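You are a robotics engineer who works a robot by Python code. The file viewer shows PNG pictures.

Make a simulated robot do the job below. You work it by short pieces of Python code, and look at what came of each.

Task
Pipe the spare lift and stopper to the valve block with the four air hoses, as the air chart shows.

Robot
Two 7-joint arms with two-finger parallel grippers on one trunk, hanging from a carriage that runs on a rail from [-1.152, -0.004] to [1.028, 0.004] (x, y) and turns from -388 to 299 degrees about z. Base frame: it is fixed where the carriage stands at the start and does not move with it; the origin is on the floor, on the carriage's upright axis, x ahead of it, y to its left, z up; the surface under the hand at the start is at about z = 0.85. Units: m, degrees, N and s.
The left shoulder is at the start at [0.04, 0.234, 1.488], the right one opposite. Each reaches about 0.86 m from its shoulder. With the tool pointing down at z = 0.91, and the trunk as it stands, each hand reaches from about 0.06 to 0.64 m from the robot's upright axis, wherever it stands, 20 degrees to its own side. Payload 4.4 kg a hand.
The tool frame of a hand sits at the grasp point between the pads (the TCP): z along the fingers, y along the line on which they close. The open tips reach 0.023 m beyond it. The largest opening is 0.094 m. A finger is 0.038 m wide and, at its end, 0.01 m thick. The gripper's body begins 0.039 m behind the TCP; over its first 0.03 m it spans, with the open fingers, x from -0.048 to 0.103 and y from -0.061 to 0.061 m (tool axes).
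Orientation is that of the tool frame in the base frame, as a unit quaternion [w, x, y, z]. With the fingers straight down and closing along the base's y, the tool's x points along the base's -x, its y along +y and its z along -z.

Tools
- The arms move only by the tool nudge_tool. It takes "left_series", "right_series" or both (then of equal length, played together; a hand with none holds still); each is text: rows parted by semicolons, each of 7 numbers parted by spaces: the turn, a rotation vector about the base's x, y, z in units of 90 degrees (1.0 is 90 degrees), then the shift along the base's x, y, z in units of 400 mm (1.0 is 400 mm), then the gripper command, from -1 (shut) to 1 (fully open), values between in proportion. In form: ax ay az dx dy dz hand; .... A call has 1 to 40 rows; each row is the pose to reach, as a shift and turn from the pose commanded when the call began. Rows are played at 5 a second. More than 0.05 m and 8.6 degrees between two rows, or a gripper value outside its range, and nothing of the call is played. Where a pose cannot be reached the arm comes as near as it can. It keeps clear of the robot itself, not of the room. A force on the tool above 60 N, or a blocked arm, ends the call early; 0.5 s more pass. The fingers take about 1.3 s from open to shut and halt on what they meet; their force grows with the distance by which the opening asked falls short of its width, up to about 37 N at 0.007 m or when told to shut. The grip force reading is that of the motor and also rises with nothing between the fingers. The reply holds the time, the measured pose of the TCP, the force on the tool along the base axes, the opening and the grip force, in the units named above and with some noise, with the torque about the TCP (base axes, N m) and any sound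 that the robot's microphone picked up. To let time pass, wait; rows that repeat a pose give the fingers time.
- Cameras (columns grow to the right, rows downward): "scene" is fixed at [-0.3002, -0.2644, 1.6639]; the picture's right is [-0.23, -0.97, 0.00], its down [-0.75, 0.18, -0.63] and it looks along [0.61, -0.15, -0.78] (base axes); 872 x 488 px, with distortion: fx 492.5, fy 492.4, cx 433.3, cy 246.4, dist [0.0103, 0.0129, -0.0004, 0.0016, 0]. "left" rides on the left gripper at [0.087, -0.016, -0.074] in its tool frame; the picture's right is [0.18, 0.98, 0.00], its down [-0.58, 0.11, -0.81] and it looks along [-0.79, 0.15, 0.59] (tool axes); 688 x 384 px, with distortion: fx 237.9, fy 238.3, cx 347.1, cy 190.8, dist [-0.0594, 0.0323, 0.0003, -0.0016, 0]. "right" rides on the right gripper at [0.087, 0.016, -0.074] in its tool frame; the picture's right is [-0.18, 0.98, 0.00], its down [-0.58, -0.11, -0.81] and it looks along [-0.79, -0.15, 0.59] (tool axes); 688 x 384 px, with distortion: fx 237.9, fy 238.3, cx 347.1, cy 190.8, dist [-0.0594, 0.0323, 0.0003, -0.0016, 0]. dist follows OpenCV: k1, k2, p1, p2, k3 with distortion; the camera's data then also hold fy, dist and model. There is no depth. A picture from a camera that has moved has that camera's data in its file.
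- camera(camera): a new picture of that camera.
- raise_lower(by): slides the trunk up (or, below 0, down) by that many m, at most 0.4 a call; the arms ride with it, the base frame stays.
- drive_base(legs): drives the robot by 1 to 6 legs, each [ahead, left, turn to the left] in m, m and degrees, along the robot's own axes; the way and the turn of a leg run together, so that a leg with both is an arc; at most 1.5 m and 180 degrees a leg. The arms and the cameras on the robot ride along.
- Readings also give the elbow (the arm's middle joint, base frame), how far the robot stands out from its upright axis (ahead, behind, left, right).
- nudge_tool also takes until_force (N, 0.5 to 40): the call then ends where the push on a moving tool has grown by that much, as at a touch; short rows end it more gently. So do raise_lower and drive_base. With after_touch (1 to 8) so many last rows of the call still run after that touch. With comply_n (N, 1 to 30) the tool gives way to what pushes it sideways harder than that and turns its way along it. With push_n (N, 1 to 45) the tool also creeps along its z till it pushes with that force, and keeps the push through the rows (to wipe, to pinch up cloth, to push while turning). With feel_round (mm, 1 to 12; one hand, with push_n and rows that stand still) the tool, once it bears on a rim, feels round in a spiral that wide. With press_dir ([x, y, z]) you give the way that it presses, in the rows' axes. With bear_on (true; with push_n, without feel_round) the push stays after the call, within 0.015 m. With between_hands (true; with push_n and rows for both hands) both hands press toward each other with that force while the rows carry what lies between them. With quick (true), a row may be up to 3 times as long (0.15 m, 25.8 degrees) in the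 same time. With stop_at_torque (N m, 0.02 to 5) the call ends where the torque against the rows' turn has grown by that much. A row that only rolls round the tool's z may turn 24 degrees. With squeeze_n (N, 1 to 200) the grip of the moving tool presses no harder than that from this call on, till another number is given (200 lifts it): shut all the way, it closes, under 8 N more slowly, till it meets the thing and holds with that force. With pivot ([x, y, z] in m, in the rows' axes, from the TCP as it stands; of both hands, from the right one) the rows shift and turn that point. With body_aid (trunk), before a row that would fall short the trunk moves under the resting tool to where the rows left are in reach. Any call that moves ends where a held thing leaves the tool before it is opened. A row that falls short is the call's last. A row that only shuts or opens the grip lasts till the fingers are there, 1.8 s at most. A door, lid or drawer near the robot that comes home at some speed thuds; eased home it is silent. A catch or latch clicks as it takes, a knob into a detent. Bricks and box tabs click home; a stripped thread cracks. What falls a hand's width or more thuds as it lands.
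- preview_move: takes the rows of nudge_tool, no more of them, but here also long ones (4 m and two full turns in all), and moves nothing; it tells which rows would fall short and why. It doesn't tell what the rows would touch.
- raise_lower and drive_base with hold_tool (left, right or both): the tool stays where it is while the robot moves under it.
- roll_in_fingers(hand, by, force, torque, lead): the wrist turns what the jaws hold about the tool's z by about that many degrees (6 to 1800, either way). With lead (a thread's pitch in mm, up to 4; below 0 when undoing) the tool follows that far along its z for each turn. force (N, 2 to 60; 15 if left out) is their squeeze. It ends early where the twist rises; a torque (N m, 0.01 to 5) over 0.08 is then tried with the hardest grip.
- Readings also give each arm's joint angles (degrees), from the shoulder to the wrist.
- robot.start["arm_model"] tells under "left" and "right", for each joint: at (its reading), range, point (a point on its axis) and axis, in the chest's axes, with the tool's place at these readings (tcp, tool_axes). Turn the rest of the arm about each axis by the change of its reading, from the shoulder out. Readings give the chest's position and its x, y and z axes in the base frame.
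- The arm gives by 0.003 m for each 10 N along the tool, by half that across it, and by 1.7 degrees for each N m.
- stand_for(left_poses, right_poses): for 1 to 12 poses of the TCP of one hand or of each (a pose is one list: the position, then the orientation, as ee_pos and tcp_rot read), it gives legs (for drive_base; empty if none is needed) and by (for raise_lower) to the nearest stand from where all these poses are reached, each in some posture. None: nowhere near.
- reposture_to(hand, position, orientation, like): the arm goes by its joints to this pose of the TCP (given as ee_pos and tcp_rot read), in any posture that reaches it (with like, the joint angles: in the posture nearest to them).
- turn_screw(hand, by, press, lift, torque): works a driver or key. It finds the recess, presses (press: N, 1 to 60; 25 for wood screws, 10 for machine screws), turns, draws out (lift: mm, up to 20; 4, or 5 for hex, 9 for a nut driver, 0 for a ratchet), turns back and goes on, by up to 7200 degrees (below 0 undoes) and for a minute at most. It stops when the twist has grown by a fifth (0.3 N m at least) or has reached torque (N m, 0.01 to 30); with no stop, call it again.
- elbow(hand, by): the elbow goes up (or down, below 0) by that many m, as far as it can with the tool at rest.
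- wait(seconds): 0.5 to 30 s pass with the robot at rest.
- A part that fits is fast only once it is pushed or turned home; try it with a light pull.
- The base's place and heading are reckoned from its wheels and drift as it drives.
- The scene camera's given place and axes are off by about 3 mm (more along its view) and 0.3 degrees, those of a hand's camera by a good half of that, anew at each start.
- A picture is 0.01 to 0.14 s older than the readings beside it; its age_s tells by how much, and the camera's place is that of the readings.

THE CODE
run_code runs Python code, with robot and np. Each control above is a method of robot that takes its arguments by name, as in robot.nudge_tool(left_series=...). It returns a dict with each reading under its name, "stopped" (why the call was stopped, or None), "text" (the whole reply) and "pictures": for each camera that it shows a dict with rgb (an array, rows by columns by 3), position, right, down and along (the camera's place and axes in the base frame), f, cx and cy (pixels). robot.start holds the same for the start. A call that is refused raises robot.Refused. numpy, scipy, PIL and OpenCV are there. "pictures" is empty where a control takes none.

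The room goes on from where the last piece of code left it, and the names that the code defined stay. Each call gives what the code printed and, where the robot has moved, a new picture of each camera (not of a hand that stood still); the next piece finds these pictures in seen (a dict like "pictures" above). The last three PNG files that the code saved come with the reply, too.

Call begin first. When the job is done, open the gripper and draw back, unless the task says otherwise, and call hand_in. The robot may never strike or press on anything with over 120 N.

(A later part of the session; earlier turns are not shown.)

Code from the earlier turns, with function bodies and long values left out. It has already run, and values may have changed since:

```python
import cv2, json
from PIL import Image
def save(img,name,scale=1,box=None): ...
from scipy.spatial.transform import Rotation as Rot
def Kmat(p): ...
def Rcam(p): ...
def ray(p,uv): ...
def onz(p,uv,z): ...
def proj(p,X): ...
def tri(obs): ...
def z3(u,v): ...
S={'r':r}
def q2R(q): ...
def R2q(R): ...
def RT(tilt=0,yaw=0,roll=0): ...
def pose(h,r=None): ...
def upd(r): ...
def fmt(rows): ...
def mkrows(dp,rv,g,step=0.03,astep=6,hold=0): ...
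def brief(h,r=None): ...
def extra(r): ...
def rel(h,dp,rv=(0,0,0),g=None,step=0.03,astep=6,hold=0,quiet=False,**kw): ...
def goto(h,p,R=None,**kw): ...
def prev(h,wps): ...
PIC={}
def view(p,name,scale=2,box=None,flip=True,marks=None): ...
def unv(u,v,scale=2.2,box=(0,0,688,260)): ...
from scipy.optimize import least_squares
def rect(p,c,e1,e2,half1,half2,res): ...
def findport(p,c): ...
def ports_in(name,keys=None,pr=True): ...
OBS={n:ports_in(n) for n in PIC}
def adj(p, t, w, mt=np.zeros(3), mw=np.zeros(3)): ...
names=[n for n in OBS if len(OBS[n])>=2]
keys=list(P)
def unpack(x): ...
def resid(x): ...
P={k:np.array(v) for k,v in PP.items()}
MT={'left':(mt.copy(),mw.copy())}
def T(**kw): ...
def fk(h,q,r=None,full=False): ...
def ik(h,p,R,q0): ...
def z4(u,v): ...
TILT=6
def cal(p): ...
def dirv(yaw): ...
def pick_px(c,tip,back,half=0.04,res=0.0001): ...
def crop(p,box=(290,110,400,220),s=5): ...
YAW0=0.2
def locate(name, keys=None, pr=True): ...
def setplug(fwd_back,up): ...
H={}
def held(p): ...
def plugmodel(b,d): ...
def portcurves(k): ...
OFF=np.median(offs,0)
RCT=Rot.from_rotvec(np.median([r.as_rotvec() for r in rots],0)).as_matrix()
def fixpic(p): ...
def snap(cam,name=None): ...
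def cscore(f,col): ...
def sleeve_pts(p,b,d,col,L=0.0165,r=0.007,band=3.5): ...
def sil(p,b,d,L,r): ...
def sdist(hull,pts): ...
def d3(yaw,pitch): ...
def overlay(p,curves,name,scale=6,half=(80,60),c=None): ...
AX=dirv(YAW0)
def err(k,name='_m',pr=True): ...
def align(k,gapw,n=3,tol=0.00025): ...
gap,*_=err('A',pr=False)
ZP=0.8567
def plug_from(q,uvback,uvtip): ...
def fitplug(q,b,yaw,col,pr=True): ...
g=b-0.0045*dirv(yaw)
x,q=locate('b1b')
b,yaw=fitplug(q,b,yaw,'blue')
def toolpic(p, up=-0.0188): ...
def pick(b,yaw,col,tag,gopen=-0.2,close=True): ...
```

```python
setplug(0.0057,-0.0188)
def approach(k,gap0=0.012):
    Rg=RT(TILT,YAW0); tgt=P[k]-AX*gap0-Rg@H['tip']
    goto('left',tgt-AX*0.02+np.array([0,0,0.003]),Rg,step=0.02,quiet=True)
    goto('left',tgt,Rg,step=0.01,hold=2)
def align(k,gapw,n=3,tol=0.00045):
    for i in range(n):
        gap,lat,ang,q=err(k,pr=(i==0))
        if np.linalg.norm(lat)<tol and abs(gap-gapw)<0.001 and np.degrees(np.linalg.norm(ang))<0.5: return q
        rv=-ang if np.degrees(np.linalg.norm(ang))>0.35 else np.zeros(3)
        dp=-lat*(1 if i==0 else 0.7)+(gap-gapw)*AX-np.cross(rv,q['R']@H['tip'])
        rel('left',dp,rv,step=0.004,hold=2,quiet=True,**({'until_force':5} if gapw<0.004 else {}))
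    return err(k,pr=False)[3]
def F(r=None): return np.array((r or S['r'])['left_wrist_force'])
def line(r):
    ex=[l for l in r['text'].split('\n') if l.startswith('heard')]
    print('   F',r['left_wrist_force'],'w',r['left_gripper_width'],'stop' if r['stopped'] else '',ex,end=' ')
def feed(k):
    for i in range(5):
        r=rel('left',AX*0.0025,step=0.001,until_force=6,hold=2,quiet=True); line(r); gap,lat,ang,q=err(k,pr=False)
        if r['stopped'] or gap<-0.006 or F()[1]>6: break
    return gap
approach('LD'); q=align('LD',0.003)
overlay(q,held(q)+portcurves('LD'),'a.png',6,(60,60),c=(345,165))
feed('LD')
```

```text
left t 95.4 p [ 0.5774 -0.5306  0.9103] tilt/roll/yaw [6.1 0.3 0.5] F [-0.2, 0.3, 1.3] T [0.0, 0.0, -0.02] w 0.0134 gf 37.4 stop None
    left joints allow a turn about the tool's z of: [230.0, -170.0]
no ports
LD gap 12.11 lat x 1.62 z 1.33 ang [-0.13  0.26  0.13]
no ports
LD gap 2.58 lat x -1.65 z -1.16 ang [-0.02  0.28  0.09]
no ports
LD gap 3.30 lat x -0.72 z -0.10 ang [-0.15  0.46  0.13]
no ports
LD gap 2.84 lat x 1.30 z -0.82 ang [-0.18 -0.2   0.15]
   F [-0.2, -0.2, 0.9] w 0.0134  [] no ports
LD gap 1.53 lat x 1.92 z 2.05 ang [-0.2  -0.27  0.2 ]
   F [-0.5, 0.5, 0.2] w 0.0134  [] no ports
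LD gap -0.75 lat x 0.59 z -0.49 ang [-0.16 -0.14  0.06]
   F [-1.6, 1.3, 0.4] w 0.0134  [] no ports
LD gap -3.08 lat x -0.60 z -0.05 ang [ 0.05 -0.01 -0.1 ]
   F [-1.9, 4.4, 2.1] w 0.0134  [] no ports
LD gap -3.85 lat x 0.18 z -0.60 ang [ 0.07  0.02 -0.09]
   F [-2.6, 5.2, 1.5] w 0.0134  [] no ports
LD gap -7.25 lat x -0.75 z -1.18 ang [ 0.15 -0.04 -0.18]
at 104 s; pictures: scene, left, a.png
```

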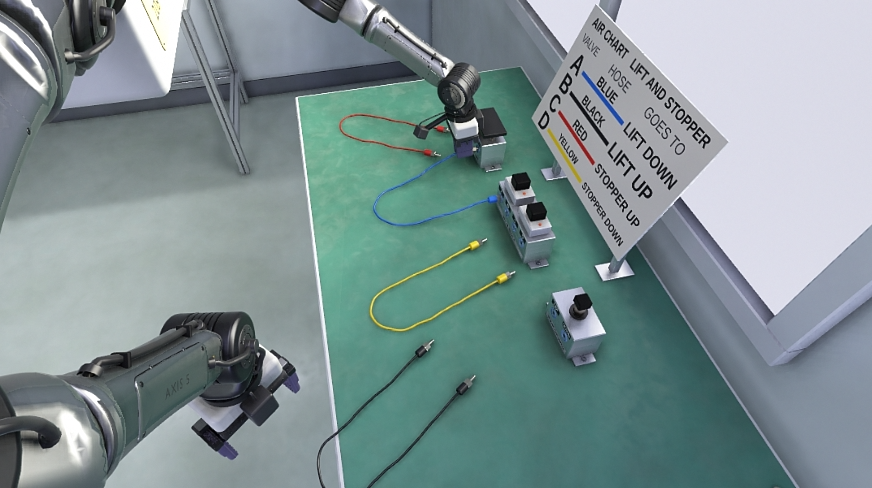

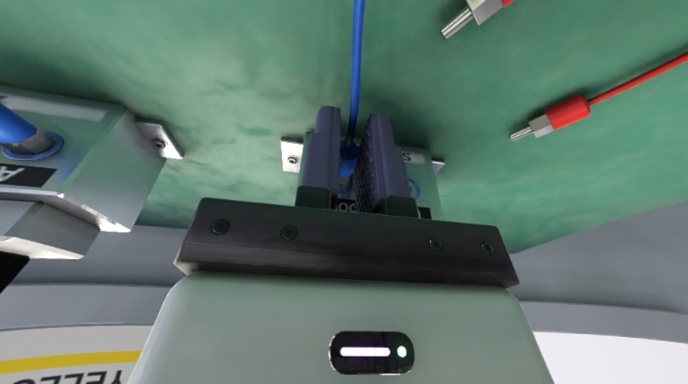

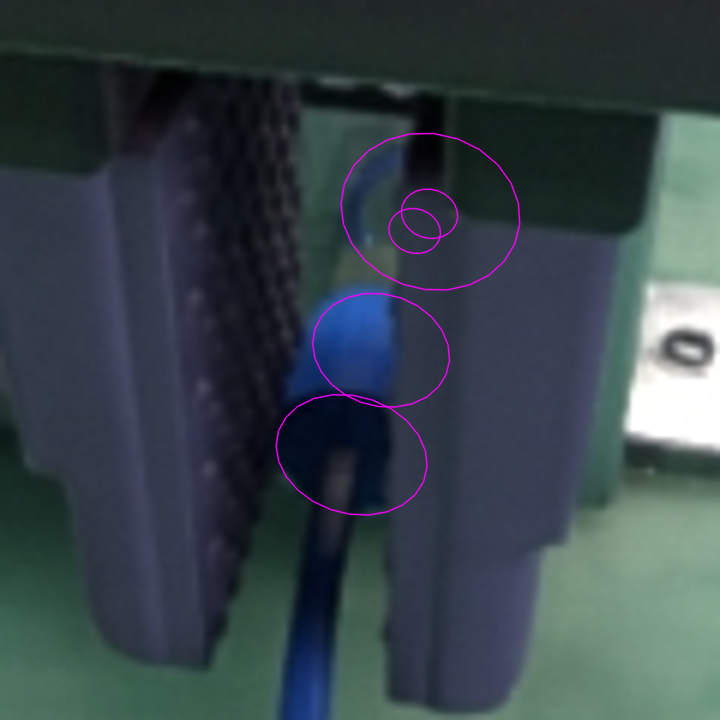

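```python
def seat(k,fmax=19):
    snapd=False
    for i in range(9):
        r=rel('left',AX*0.002,step=0.001,until_force=15,hold=2,quiet=True); line(r); gap,lat,ang,q=err(k,pr=False)
        if 'snap' in r['text']: snapd=True
        if F()[1]>fmax or (snapd and F()[1]>13) or gap<-0.019: break
    return snapd
def pulltest(k):
    f=F()[1]
    r=rel('left',-AX*(f+5.5)/3100,step=0.001,hold=4,quiet=True); line(r); gap,*_=err(k,pr=False); f=F()[1]
    if f>-3.5:
        r=rel('left',-AX*0.001,step=0.001,hold=4,quiet=True); line(r); gap,*_=err(k,pr=False); f=F()[1]
    ok=f<-3.5
    r=rel('left',-AX*f/3100,step=0.001,hold=2,quiet=True); line(r); print('held' if ok else 'NOT HELD')
    return ok
def release():
    rel('left',(0,0,0),g=-0.4,hold=1,quiet=True)
    r=rel('left',-AX*0.012+np.array([0,0,0.012]),step=0.005,until_force=6,quiet=True)
    if r['stopped']: brief('left'); return
    rel('left',-AX*0.02+np.array([0,0,0.035]),step=0.015)
if seat('LD') and pulltest('LD'): release()
```

```text
F [-2.3, 7.4, 3.2] w 0.0134  [] no ports
LD gap -7.78 lat x 0.09 z -0.57 ang [ 0.06  0.01 -0.12]
   F [-1.7, 9.2, 4.4] w 0.0134  [] no ports
LD gap -8.99 lat x 0.86 z 0.83 ang [ 0.19 -0.03 -0.12]
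   F [-2.5, 11.9, 5.9] w 0.0134  [] no ports
LD gap -9.59 lat x 0.87 z 0.98 ang [ 0.26 -0.07 -0.1 ]
   F [-1.8, 8.6, 4.6] w 0.0134  ['heard: snap'] no ports
LD gap -11.43 lat x 0.12 z 0.75 ang [ 0.22 -0.03 -0.09]
   F [-0.9, 12.8, 5.5] w 0.0134  [] LD gap -14.08 lat x -1.03 z -0.21 ang [ 0.25 -0.12 -0.  ]
   F [-1.2, 17.6, 8.3] w 0.0134  [] LD gap -14.42 lat x -0.89 z -0.63 ang [ 0.4  -0.13 -0.02]
   F [-2.1, 0.5, -0.6] w 0.0134  [] LD gap -13.92 lat x -1.12 z -0.23 ang [ 0.04  0.01 -0.17]
   F [-3.2, -2.6, -0.4] w 0.0134  [] LD gap -13.89 lat x -1.11 z -0.21 ang [-0.02  0.05 -0.2 ]
   F [-3.0, -3.5, -4.3] w 0.0134  [] NOT HELD
at 114 s; pictures: scene, left
```

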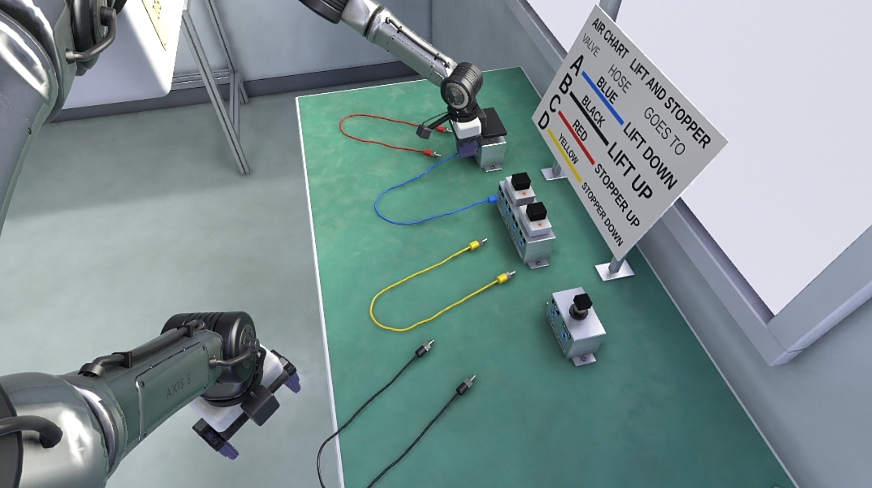

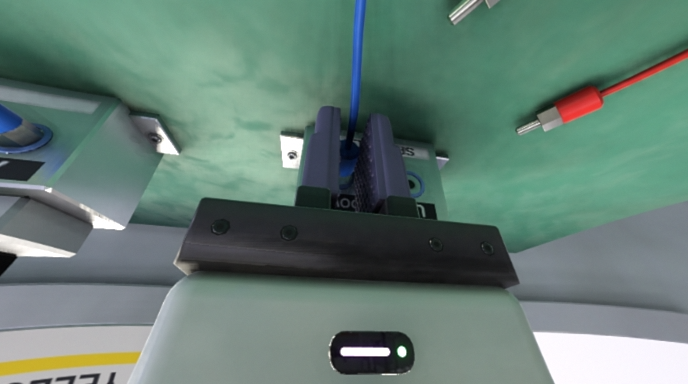

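```python
def pulltest(k):
    f=F()[1]; g0=err(k,pr=False)[0]
    if f>3:
        r=rel('left',-AX*f/3100,step=0.001,hold=4,quiet=True); line(r); err(k,pr=False)
    for i in range(6):
        r=rel('left',-AX*0.001,step=0.001,hold=4,quiet=True); line(r); gap,*_=err(k,pr=False)
        if F()[1]<-5: break
    ok=F()[1]<-5
    for i in range(3):
        if F()[1]>-1.5: break
        r=rel('left',-AX*F()[1]/3300,step=0.001,hold=4,quiet=True); line(r); print()
    print('held' if ok else 'NOT HELD'); return ok
if pulltest('LD'):
    release()
    goto('left',(0.52,-0.47,0.98),RT(12,0),g=1,hold=2)
    view(snap('left','chk1'),'a.png',2.2,(0,0,688,260))
```

```text
LD gap -13.91 lat x -1.15 z -0.21 ang [ 0.06  0.05 -0.23]
   F [-4.3, -3.6, -3.8] w 0.0134  [] LD gap -13.89 lat x -1.10 z -0.20 ang [ 0.06  0.05 -0.23]
   F [-3.1, -4.5, -1.8] w 0.0134  [] LD gap -13.27 lat x -1.42 z 0.21 ang [-0.13 -0.01 -0.18]
   F [-3.6, -5.7, -2.9] w 0.0134  [] LD gap -13.24 lat x -1.43 z 0.24 ang [-0.19  0.03 -0.22]
   F [-3.6, -4.5, -2.2] w 0.0134  [] 
   F [-3.5, -2.4, -0.8] w 0.0134  [] 
   F [-2.3, 0.3, -0.1] w 0.0134  [] 
held
left t 124.7 p [ 0.5771 -0.525   0.9555] tilt/roll/yaw [ 6.1 -0.1  0.3] F [-0.4, 0.2, -0.8] T [0.04, 0.04, -0.02] w 0.0285 gf 0.1 stop None
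    left joints allow a turn about the tool's z of: [240.0, -170.0]
left t 126.0 p [ 0.5201 -0.4707  0.9809] tilt/roll/yaw [11.8  0.   0.1] F [0.1, 1.1, -0.1] T [0.01, -0.03, 0.03] w 0.094 gf 0.0 stop None
    left joints allow a turn about the tool's z of: [280.0, -160.0]
at 126 s; pictures: scene, left, a.png
```

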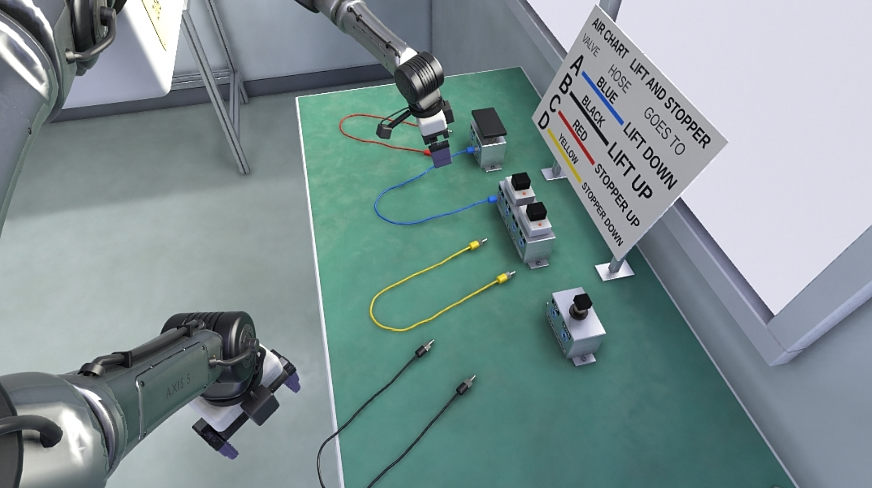

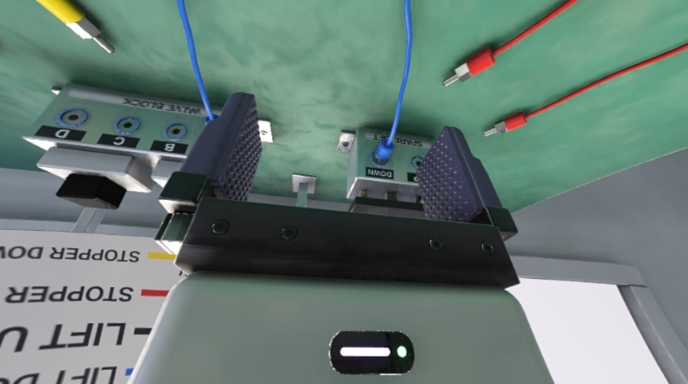

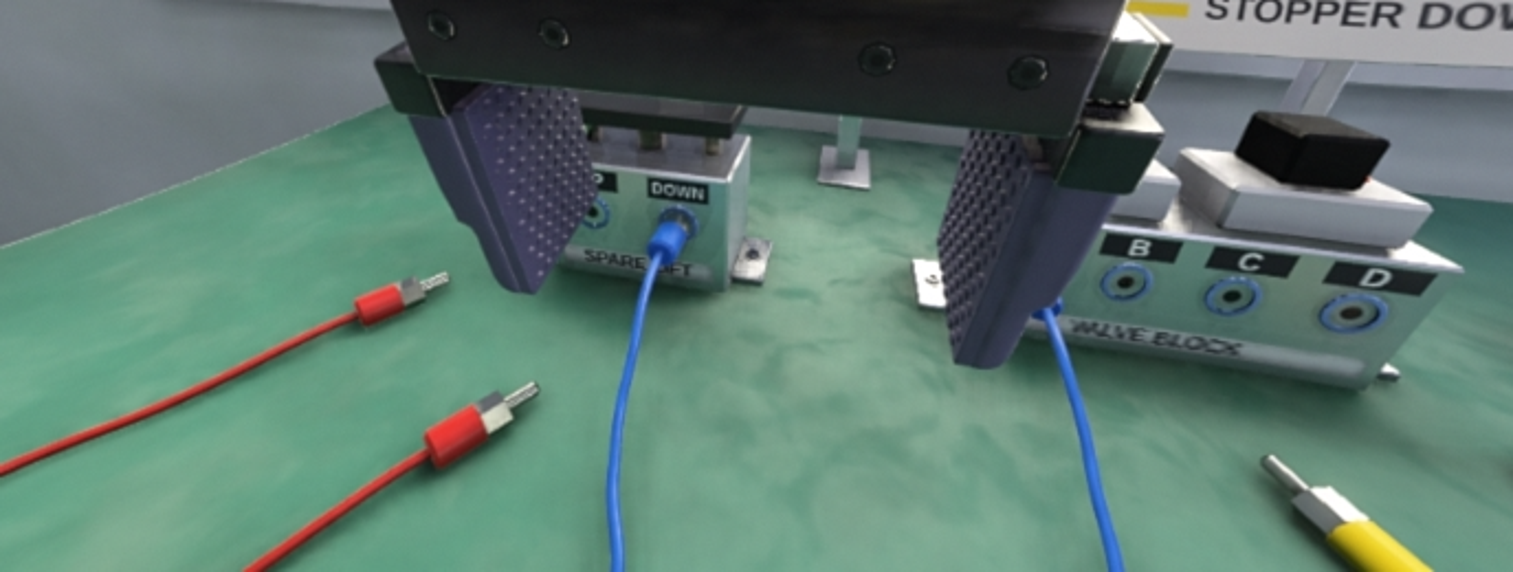

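```python
x,q=locate('chk1')
b,yaw=plug_from(q,(490,56),(446,83)); b,yaw=fitplug(q,b,yaw,'red')
g=b-0.0045*dirv(yaw)
goto('left',(g[0],g[1],0.95),RT(TILT,yaw),g=-0.2)
pick(b,yaw,'red','r2')
```

```text
locate ['LU', 'B', 'C', 'D'] t mm [ 1.09 -0.52 -0.35] w [ 0.   -0.1  -0.04] sd [0.46 0.25 0.23] maxres px 0.17
back [ 0.6339 -0.4717  0.8567] yaw -31.7 len 0.0377
fit [  0.6338  -0.4704 -31.2967] medres 0.37 n 108
left t 127.6 p [ 0.6369 -0.4662  0.9513] tilt/roll/yaw [  6.1  -0.1 -31.5] F [0.3, 0.0, -0.2] T [-0.02, 0.0, -0.01] w 0.0373 gf 0.0 stop None
    left joints allow a turn about the tool's z of: [220.0, -210.0]
fit [  0.6343  -0.4694 -28.6465] medres 0.59 n 129
left t 132.5 p [ 0.6359 -0.4659  0.8748] tilt/roll/yaw [  5.7   0.2 -28.6] F [0.8, 0.9, -0.1] T [0.04, 0.02, 0.01] w 0.0373 gf 0.0 stop stopped in row 8 (left hand): the force on the tool changed by as much as was asked; the commanded pose now lies on the row's line, as far along as the tool got
    left joints allow a turn about the tool's z of: [210.0, -210.0] | stopped in row 8 (left hand): the force on the tool changed by as much as was asked; the commanded pose now lies on the row's line, as far along as the tool got
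fit [-0.0002 -0.0063  1.4592] medres 0.50 n 127
fit [ 0.0003 -0.0052  0.4035] medres 0.53 n 134
left t 135.0 p [ 0.6346 -0.4675  0.8757] tilt/roll/yaw [  5.6   0.2 -27.1] F [0.0, 0.1, -0.4] T [0.02, 0.0, -0.01] w 0.0133 gf 37.0 stop None
    left joints allow a turn about the tool's z of: [210.0, -210.0]
left t 136.2 p [ 0.6346 -0.4666  0.9127] tilt/roll/yaw [  5.8   0.2 -27.1] F [-0.2, -0.9, 0.2] T [0.01, -0.02, 0.01] w 0.0133 gf 37.2 stop None
    left joints allow a turn about the tool's z of: [220.0, -210.0]
at 136 s; pictures: scene, left, a.png
```

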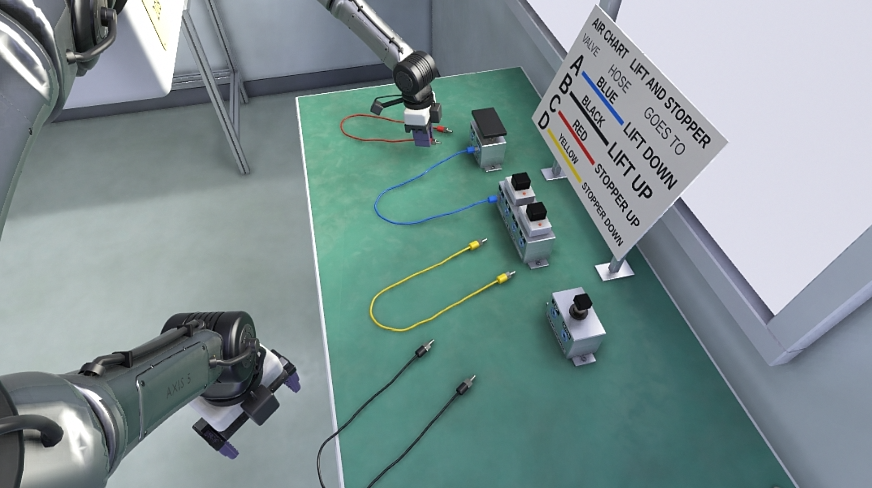

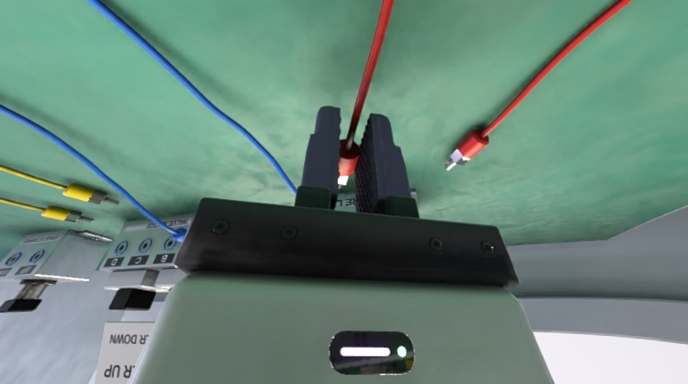

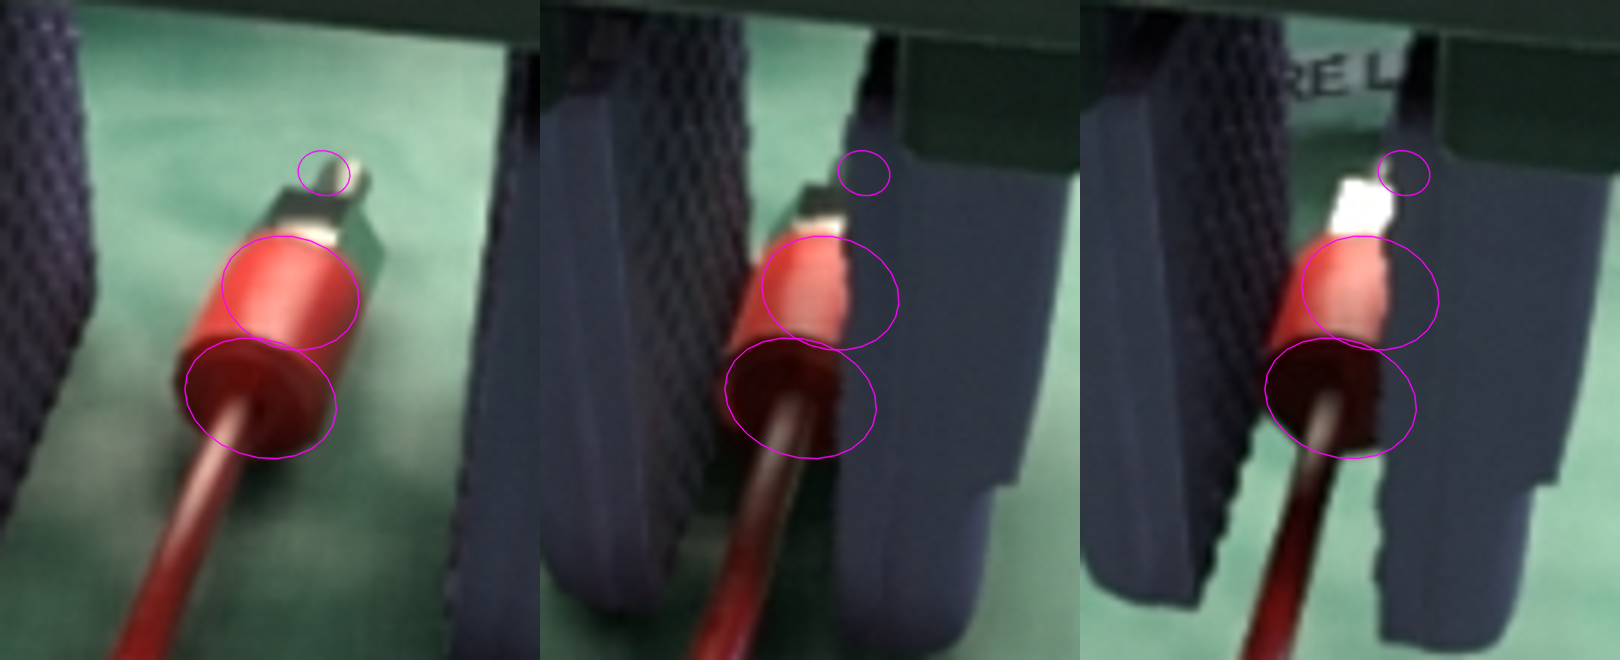

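```python
def cscore(f,col):
    r,g,b=f[...,0],f[...,1],f[...,2]; s=r+g+b+30
    if col=='blue': return (b-g)/s,0.09
    if col=='red': return (r-g)/s,0.05
    if col=='yellow': return (r-b)/s,0.14
    if col=='black': return -g/255.,-0.27
goto('left',(0.715,-0.43,0.895),RT(TILT,-27),step=0.015)
rel('left',(0,0,-0.014),step=0.005,quiet=True)
r=rel('left',(0,0,-0.010),step=0.001,until_force=2.5)
rel('left',(0,0,0.0005),g=-0.3,hold=1)
rel('left',(0,0,0.10),step=0.02,hold=2)
```

```text
left t 137.9 p [ 0.7154 -0.4313  0.8941] tilt/roll/yaw [  5.8   0.2 -27.1] F [-0.5, 0.8, -0.5] T [0.01, -0.02, 0.0] w 0.0133 gf 37.0 stop None
    left joints allow a turn about the tool's z of: [220.0, -230.0]
left t 141.0 p [ 0.7149 -0.4311  0.8758] tilt/roll/yaw [  5.6   0.2 -27.1] F [-0.1, 0.1, 0.8] T [0.02, 0.0, 0.01] w 0.0133 gf 37.3 stop stopped in row 8 (left hand): the force on the tool changed by as much as was asked; the commanded pose now lies on the row's line, as far along as the tool got
    left joints allow a turn about the tool's z of: [220.0, -230.0] | stopped in row 8 (left hand): the force on the tool changed by as much as was asked; the commanded pose now lies on the row's line, as far along as the tool got
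left t 141.9 p [ 0.7149 -0.4311  0.8758] tilt/roll/yaw [  5.6   0.2 -27.1] F [0.6, -0.2, 0.2] T [-0.01, 0.02, -0.03] w 0.0328 gf 0.0 stop None
    left joints allow a turn about the tool's z of: [220.0, -230.0]
left t 143.4 p [ 0.7151 -0.4303  0.9754] tilt/roll/yaw [  5.8   0.  -27.1] F [-0.1, 0.8, 0.7] T [-0.02, 0.01, -0.01] w 0.0325 gf 0.1 stop None
    left joints allow a turn about the tool's z of: [220.0, -220.0]
at 143 s; pictures: scene, left
```

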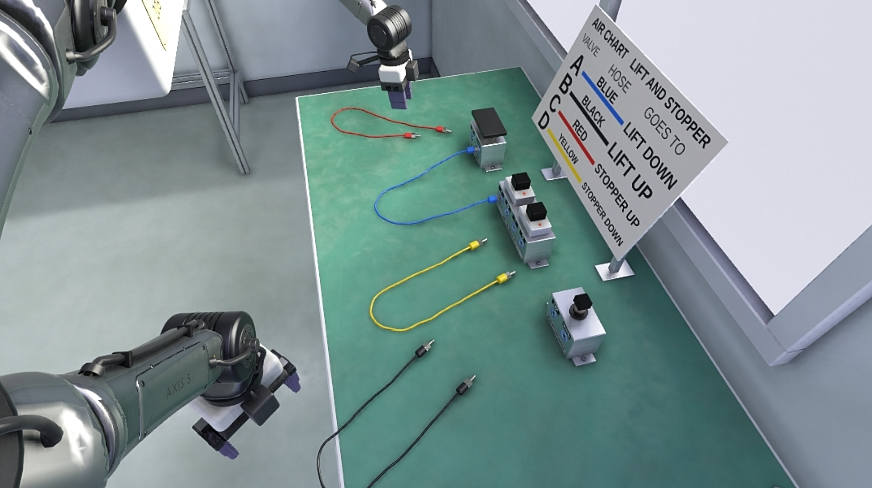

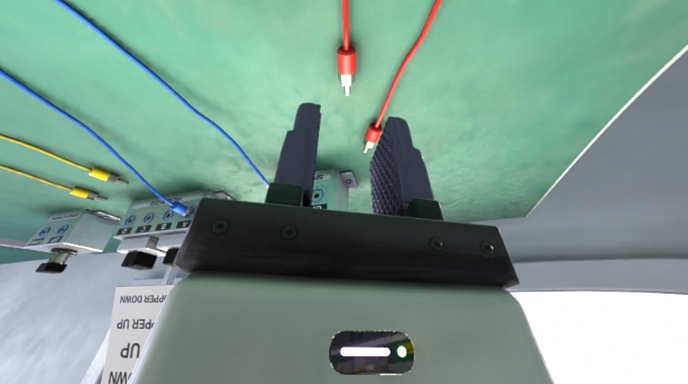

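```python
goto('left',(0.62,-0.42,1.05),RT(TILT,0),quiet=True)
goto('right',(0.05,-0.28,1.08),RT(TILT,-15),step=0.04,astep=8)
goto('right',(0.10,-0.44,1.02),RT(10,0),step=0.04,astep=8)
r=upd(robot.raise_lower(by=-0.08,hold_tool='both')); print(r['text'])
views=[((0.08,-0.47,0.98),RT(12,0)),((0.08,-0.53,0.935),RT(15,0)),((0.10,-0.50,0.94),RT(18,25)),((0.16,-0.47,0.98),RT(10,-20)),((0.20,-0.45,1.0),RT(6,10)),((0.30,-0.53,0.94),RT(15,0)),((0.30,-0.50,0.95),RT(18,-20)),((0.26,-0.49,0.96),RT(15,25)),((0.19,-0.48,0.95),RT(15,0))]
r=prev('right',views)
if 'every row' in r['text']:
    for i,(pp,R) in enumerate(views):
        goto('right',pp,R,hold=3,quiet=True); snap('right','R%d'%i); brief('right')
```

```text
right t 146.3 p [ 0.049  -0.2792  1.0816] tilt/roll/yaw [  5.9  -0.1 -14.9] F [-0.1, -0.2, -0.9] T [-0.01, 0.03, -0.01] w 0.094 gf 0.1 stop None
    right joints allow a turn about the tool's z of: [190.0, -250.0]
right t 147.8 p [ 0.1015 -0.4423  1.0172] tilt/roll/yaw [ 9.9  0.1 -0.3] F [-0.1, 0.8, 0.2] T [-0.02, -0.02, 0.02] w 0.094 gf 0.0 stop None
    right joints allow a turn about the tool's z of: [190.0, -240.0]
time_s: 149.7
left_ee_pos: [0.6201, -0.4213, 1.0506]
left_tcp_rot: [0.04, 0.706, 0.706, -0.039]
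left_wrist_force: [0.0, -0.2, -0.3]
left_ft_torque: [0.02, 0.0, 0.01]
left_gripper_width: 0.0325
left_gripper_force: 0.1
left_joint angles: [48.6, 50.4, -73.2, 118.9, 54.1, -85.4, 65.3]
left_elbow: [0.9039, -0.2423, 1.237]
right_ee_pos: [0.1012, -0.4415, 1.0188]
right_tcp_rot: [0.061, 0.704, 0.704, -0.064]
right_wrist_force: [0.5, -0.9, -0.7]
right_ft_torque: [0.01, 0.02, 0.04]
right_gripper_width: 0.094
right_gripper_force: 0.0
right_joint angles: [26.8, 52.1, -47.4, 112.9, 46.5, -84.1, 46.8]
right_elbow: [-0.1158, -0.1699, 1.195]
trunk travel left (down, up): [-0.54, 0.23]
robot x, y, heading: [0.3961, 0.0013, -89.7]
stands out: [0.481, 0.094, 0.578, 0.599]
chest position: [0.396, 0.0007, 1.4035]
chest axes: [[0.003, -1.0, 0.0], [1.0, 0.003, 0.0], [0.0, 0.0, 1.0]]
every row is in reach
right t 150.8 p [ 0.0811 -0.4711  0.98  ] tilt/roll/yaw [11.9 -0.4  0.1] F [0.3, -0.6, -0.1] T [0.01, 0.02, 0.0] w 0.094 gf 0.0 stop None
right t 152.1 p [ 0.0797 -0.5292  0.9349] tilt/roll/yaw [15.1  0.3 -0.5] F [0.0, 0.3, 0.6] T [0.01, 0.02, -0.03] w 0.094 gf 0.0 stop None
right t 153.8 p [ 0.0991 -0.5007  0.9387] tilt/roll/yaw [18.1 -0.1 25.1] F [-1.1, 0.0, 0.8] T [0.01, 0.0, -0.02] w 0.094 gf 0.0 stop None
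right t 156.1 p [ 0.1597 -0.4696  0.9812] tilt/roll/yaw [ 10.   -0.  -19.9] F [0.7, 0.4, -0.6] T [0.0, 0.02, -0.02] w 0.094 gf 0.0 stop None
right t 158.0 p [ 0.2008 -0.4498  1.    ] tilt/roll/yaw [ 5.9 -0.  10.2] F [0.0, -0.3, -0.6] T [-0.03, 0.06, 0.03] w 0.094 gf 0.0 stop None
right t 159.7 p [ 0.3005 -0.5311  0.9388] tilt/roll/yaw [15.1 -0.2 -0.3] F [0.3, -0.1, -0.3] T [-0.02, -0.02, 0.01] w 0.094 gf 0.1 stop None
right t 161.2 p [ 0.2991 -0.4989  0.9507] tilt/roll/yaw [ 17.6   0.6 -19.8] F [-0.9, -0.2, 0.2] T [-0.01, -0.03, 0.0] w 0.094 gf 0.0 stop None
right t 163.5 p [ 0.2616 -0.4903  0.9606] tilt/roll/yaw [15.1 -0.3 25.1] F [-0.5, 1.1, 0.6] T [0.03, -0.02, -0.04] w 0.094 gf 0.0 stop None
right t 165.3 p [ 0.189  -0.4794  0.9511] tilt/roll/yaw [15.2  0.2 -0.2] F [-0.2, -0.2, 0.2] T [0.01, -0.01, 0.0] w 0.094 gf 0.0 stop None
at 165 s; pictures: scene, right, left
```

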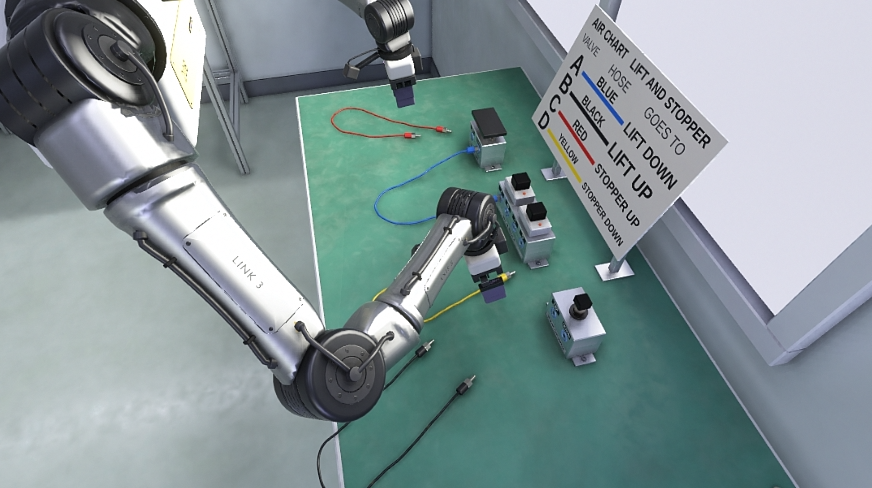

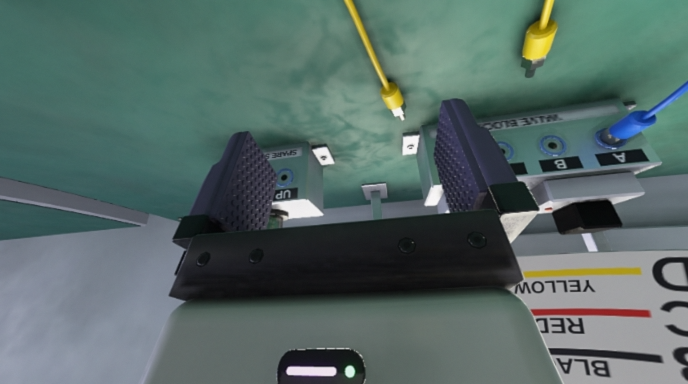

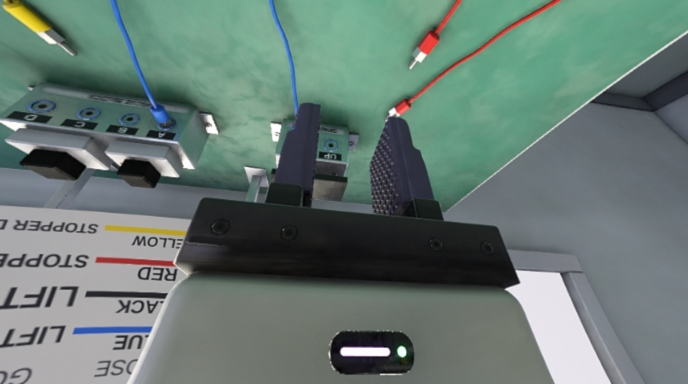

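```python
M=np.diag([1,-1,1.]); 
RCTs={'left':RCT,'right':np.diag([-1,1,1.])@RCT@M}
camt=-RCT.T@OFF
OFFs={'left':OFF,'right':-RCTs['right']@(M@camt)}
print(RCTs['right'],OFFs['right'])
def fixpic(p,h):
    Rc=Rcam(p); p['tcp']=np.array(p['position'])+Rc@OFFs[h]; p['R']=Rc@RCTs[h]; p['hand']=h; return p
for n in PIC:
    if n=='_': continue
    fixpic(PIC[n],'right' if (n[0]=='R' or n=='prof') else 'left')
def snap(cam,name=None):
    r=robot.camera(camera=cam); p=dict(r['pictures'][cam])
    if cam!='scene': fixpic(p,cam)
    if name: PIC[name]=p
    return p
FREE=['LU','B','C','D','SU','SD']
rn=['R%d'%i for i in range(9)]
for n in rn: OBS[n]=ports_in(n,FREE,pr=False); print(n,list(OBS[n]))
print(PIC['R8']['tcp'],pose('right')[0],np.degrees(Rot.from_matrix(PIC['R8']['R']@pose('right')[1].T).as_rotvec()))
alln=names+[n for n in rn if OBS[n]]
def unpack(x):
    return {'left':(x[:3],x[3:6]),'right':(x[6:9],x[9:12])},{k:x[12+3*i:15+3*i] for i,k in enumerate(keys)},{n:x[36+6*i:42+6*i] for i,n in enumerate(alln)}
def resid(x):
    m,PP,V=unpack(x); res=[(m['left'][0]-MT['left'][0])/1e-5,(m['left'][1]-MT['left'][1])/1e-5,m['right'][0]/0.0015,m['right'][1]/np.radians(0.2)]
    res+=[(PP[k]-P[k])/1e-4 for k in('LU','LD','A','B','C','D')]
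    for n in alln:
        q=adj(PIC[n],V[n][:3],V[n][3:],*m[PIC[n]['hand']]); ks=list(OBS[n])
        uv=proj(q,np.array([PP[k] for k in ks]))
        res.append(((uv-np.array([OBS[n][k]['hole'] for k in ks]))/0.15).ravel())
        res.append(V[n][:3]/0.0008); res.append(V[n][3:]/np.radians(0.1))
    return np.concatenate(res)
x0=np.concatenate([*MT['left'],np.zeros(6)]+[P[k] for k in keys]+[np.zeros(6*len(alln))])
s=least_squares(resid,x0,x_scale=0.001,loss='soft_l1'); m,PP,V=unpack(s.x)
sd=np.sqrt(np.diag(np.linalg.inv(s.jac.T@s.jac)))
print('right mount',m['right'][0]*1000,np.degrees(m['right'][1]),sd[6:9]*1000,s.cost)
for k in keys: print(k,PP[k],(PP[k]-P[k])*1000)
for n in alln[len(names):]: print(n,np.round(V[n][:3]*1000,1),np.round(np.degrees(V[n][3:]),2))
```

```text
[[-0.1845  0.9828  0.0005]
 [-0.5811 -0.1087 -0.8065]
 [-0.7926 -0.1492  0.5912]] [-0.     -0.0087  0.114 ]
R0 ['B', 'C', 'D', 'SU', 'SD']
R1 ['D', 'SU', 'SD']
R2 ['B', 'SU']
R3 ['C', 'D', 'SU', 'SD']
R4 ['D']
R5 ['C', 'D', 'SU', 'SD']
R6 ['C', 'D']
R7 ['B', 'C', 'D', 'SU', 'SD']
R8 ['B', 'SU']
[ 0.1887 -0.4789  0.949 ] [ 0.189  -0.4794  0.9511] [0.0271 0.0243 0.0258]
right mount [ 1.8677 -0.2359  0.6704] [ 0.0338 -0.0759 -0.1662] [0.5289 0.5859 0.5074] 25.061433857415256
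LU [ 0.6239 -0.5882  0.8909] [-0.0003  0.0012  0.001 ]
LD [ 0.576  -0.5883  0.891 ] [0.0034 0.0017 0.0014]
A [ 0.4061 -0.5889  0.8911] [ 0.0014  0.0013 -0.001 ]
B [ 0.3622 -0.589   0.8913] [0.0056 0.0105 0.0058]
C [ 0.3183 -0.5891  0.8914] [-0.0113 -0.009   0.0051]
D [ 0.2744 -0.5894  0.8914] [-0.0077  0.0052 -0.0123]
SU [ 0.1043 -0.5901  0.8915] [-0.0385 -0.002  -0.0146]
SD [ 0.0563 -0.5903  0.8915] [-0.1179 -0.083  -0.0396]
R0 [-0.7 -0.3  0. ] [-0.01  0.06 -0.01]
R1 [ 0.8 -1.  -0.2] [-0.   -0.07 -0.06]
R2 [-0.2 -0.   0.1] [-0.   -0.01 -0.01]
R3 [ 0.7  0.8 -0.1] [0.02 0.01 0.03]
R4 [-0.1  0.  -0.1] [ 0.  0. -0.]
R5 [-0.5 -0.4  1.4] [-0.02  0.02  0.03]
R6 [ 1.4 -0.3 -0.4] [ 0.01 -0.02  0.02]
R7 [-0.3 -0.3 -0.5] [ 0.01  0.05 -0.05]
R8 [0.3 0.6 0.4] [-0.    0.    0.03]
at 165 s; pictures: none, as the robot has not moved
```

```python
MT['right']=(m['right'][0].copy(),m['right'][1].copy()); P={k:np.array(v) for k,v in PP.items()}
HH={'left':{},'right':{}}; UP={'left':-0.0188,'right':-0.0188}
def cal(p): return adj(p,np.zeros(3),np.zeros(3),*MT[p['hand']])
def locate(name,keys=None,pr=True,pt=0.002):
    p=cal(PIC[name]); PIC['_']=p; o=ports_in('_',keys or FREE,pr=False); ks=list(o)
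    if len(ks)<1:
        if pr: print('no ports')
        p['ks']=[]; return None,p
    def f(x):
        q=adj(p,x[:3],x[3:]); return np.concatenate([((proj(q,np.array([P[k] for k in ks]))-np.array([o[k]['hole'] for k in ks]))/0.15).ravel(),x[:3]/pt,x[3:]/np.radians([0.05,0.05,0.12])])
    s=least_squares(f,np.zeros(6),x_scale=0.001,loss='soft_l1'); sd=np.sqrt(np.diag(np.linalg.inv(s.jac.T@s.jac)))
    if pr: print('locate',ks,'t mm',np.round(s.x[:3]*1000,2),'w',np.round(np.degrees(s.x[3:]),2),'sd',np.round(sd[:3]*1000,2),'maxres px',np.round(np.abs(s.fun[:2*len(ks)]).max()*0.15,2))
    q=adj(p,s.x[:3],s.x[3:]); q['ks']=ks; return s.x,q
def setplug(h,fwd_back,up,lat=0):
    Rg=RT(TILT,0); H=HH[h]; H['back']=Rg.T@np.array([lat,-fwd_back,up]); H['dir']=Rg.T@np.array([0,-1.,0]); H['tip']=H['back']+0.0404*H['dir']
def held(p): H=HH[p['hand']]; return plugmodel(p['tcp']+p['R']@H['back'],p['R']@H['dir'])
def toolpic(p):
    up=UP[p['hand']]; p=cal(p); D=RT(TILT,0)@p['R'].T; c=np.array([0,0,ZP-up]); q=dict(p)
    q['position']=c+D@(p['position']-p['tcp']); q['right'],q['down'],q['along']=(D@Rcam(p)).T; q['tcp']=c; q['R']=RT(TILT,0); return q
goto('right',(0.04,-0.42,0.98),RT(TILT,20),hold=3); snap('right','k2a'); x,q=locate('k2a')
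im,X=rect(q,(0.05,-0.39,ZP),(-1,0,0),(0,1,0),0.08,0.06,0.00015); Image.fromarray(im).save('a.png')
```

```text
right t 167.3 p [ 0.0399 -0.4193  0.9781] tilt/roll/yaw [ 6. -0. 20.] F [0.2, 0.3, -0.3] T [-0.03, 0.01, 0.0] w 0.094 gf 0.1 stop None
    right joints allow a turn about the tool's z of: [230.0, -200.0]
locate ['SU', 'SD'] t mm [0.67 0.49 0.38] w [-0.   -0.    0.01] sd [0.45 1.19 0.7 ] maxres px 0.03
at 167 s; pictures: scene, right, a.png
```

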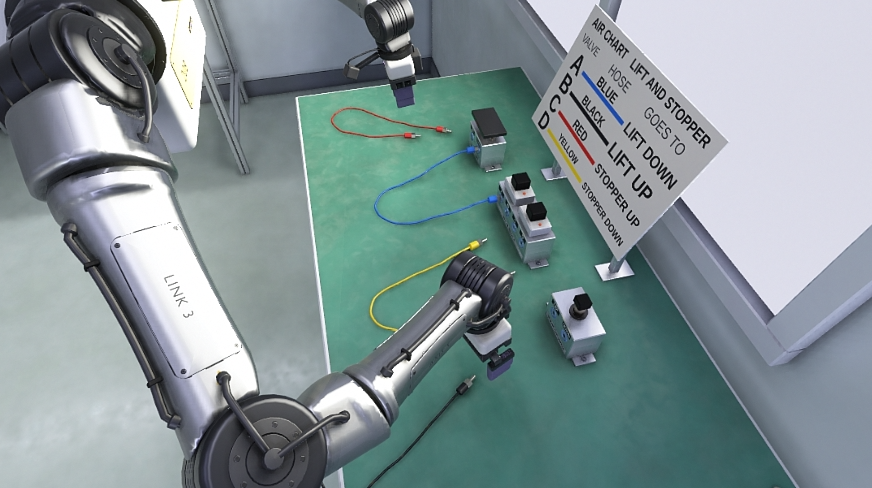

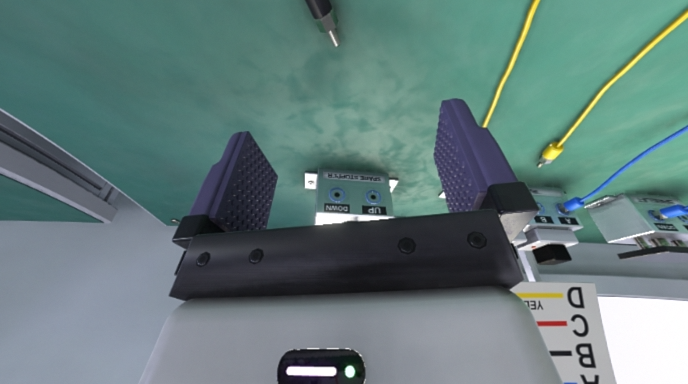

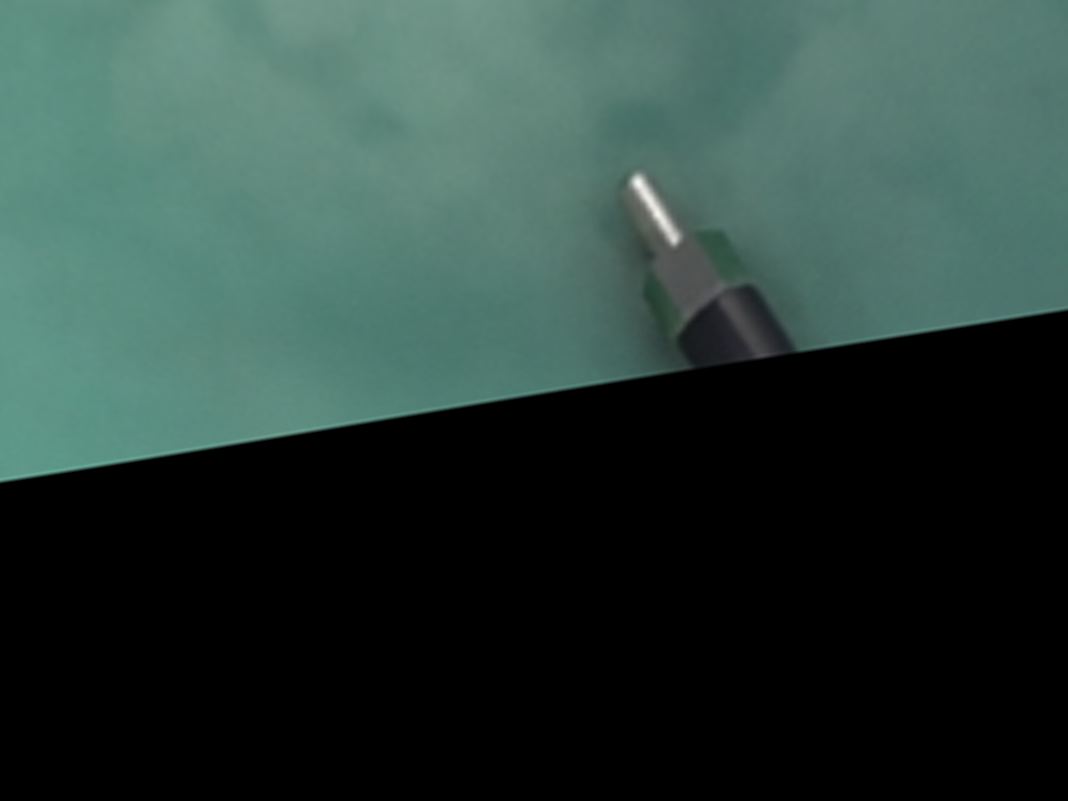

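```python
def fingerrect(p,sgn):
    q=cal(p); R=q['R']; c=q['tcp']+R@np.array([0.019,0,-0.005])
    im,X=rect(q,c,R[:,1]*sgn,R[:,2],0.07,0.035,0.0001); return im
a=fingerrect(PIC['x7'],1); b_=fingerrect(PIC['R8'],-1)
for im in(a,b_):
    for y in(-0.047,0.047): cv2.line(im,(int((y+0.07)*1e4),0),(int((y+0.07)*1e4),700),(255,255,0),1)
    cv2.line(im,(0,630),(1400,630),(255,255,0),1)
Image.fromarray(np.vstack([a,b_])).save('a.png')
```

```text
at 167 s; pictures: a.png
```

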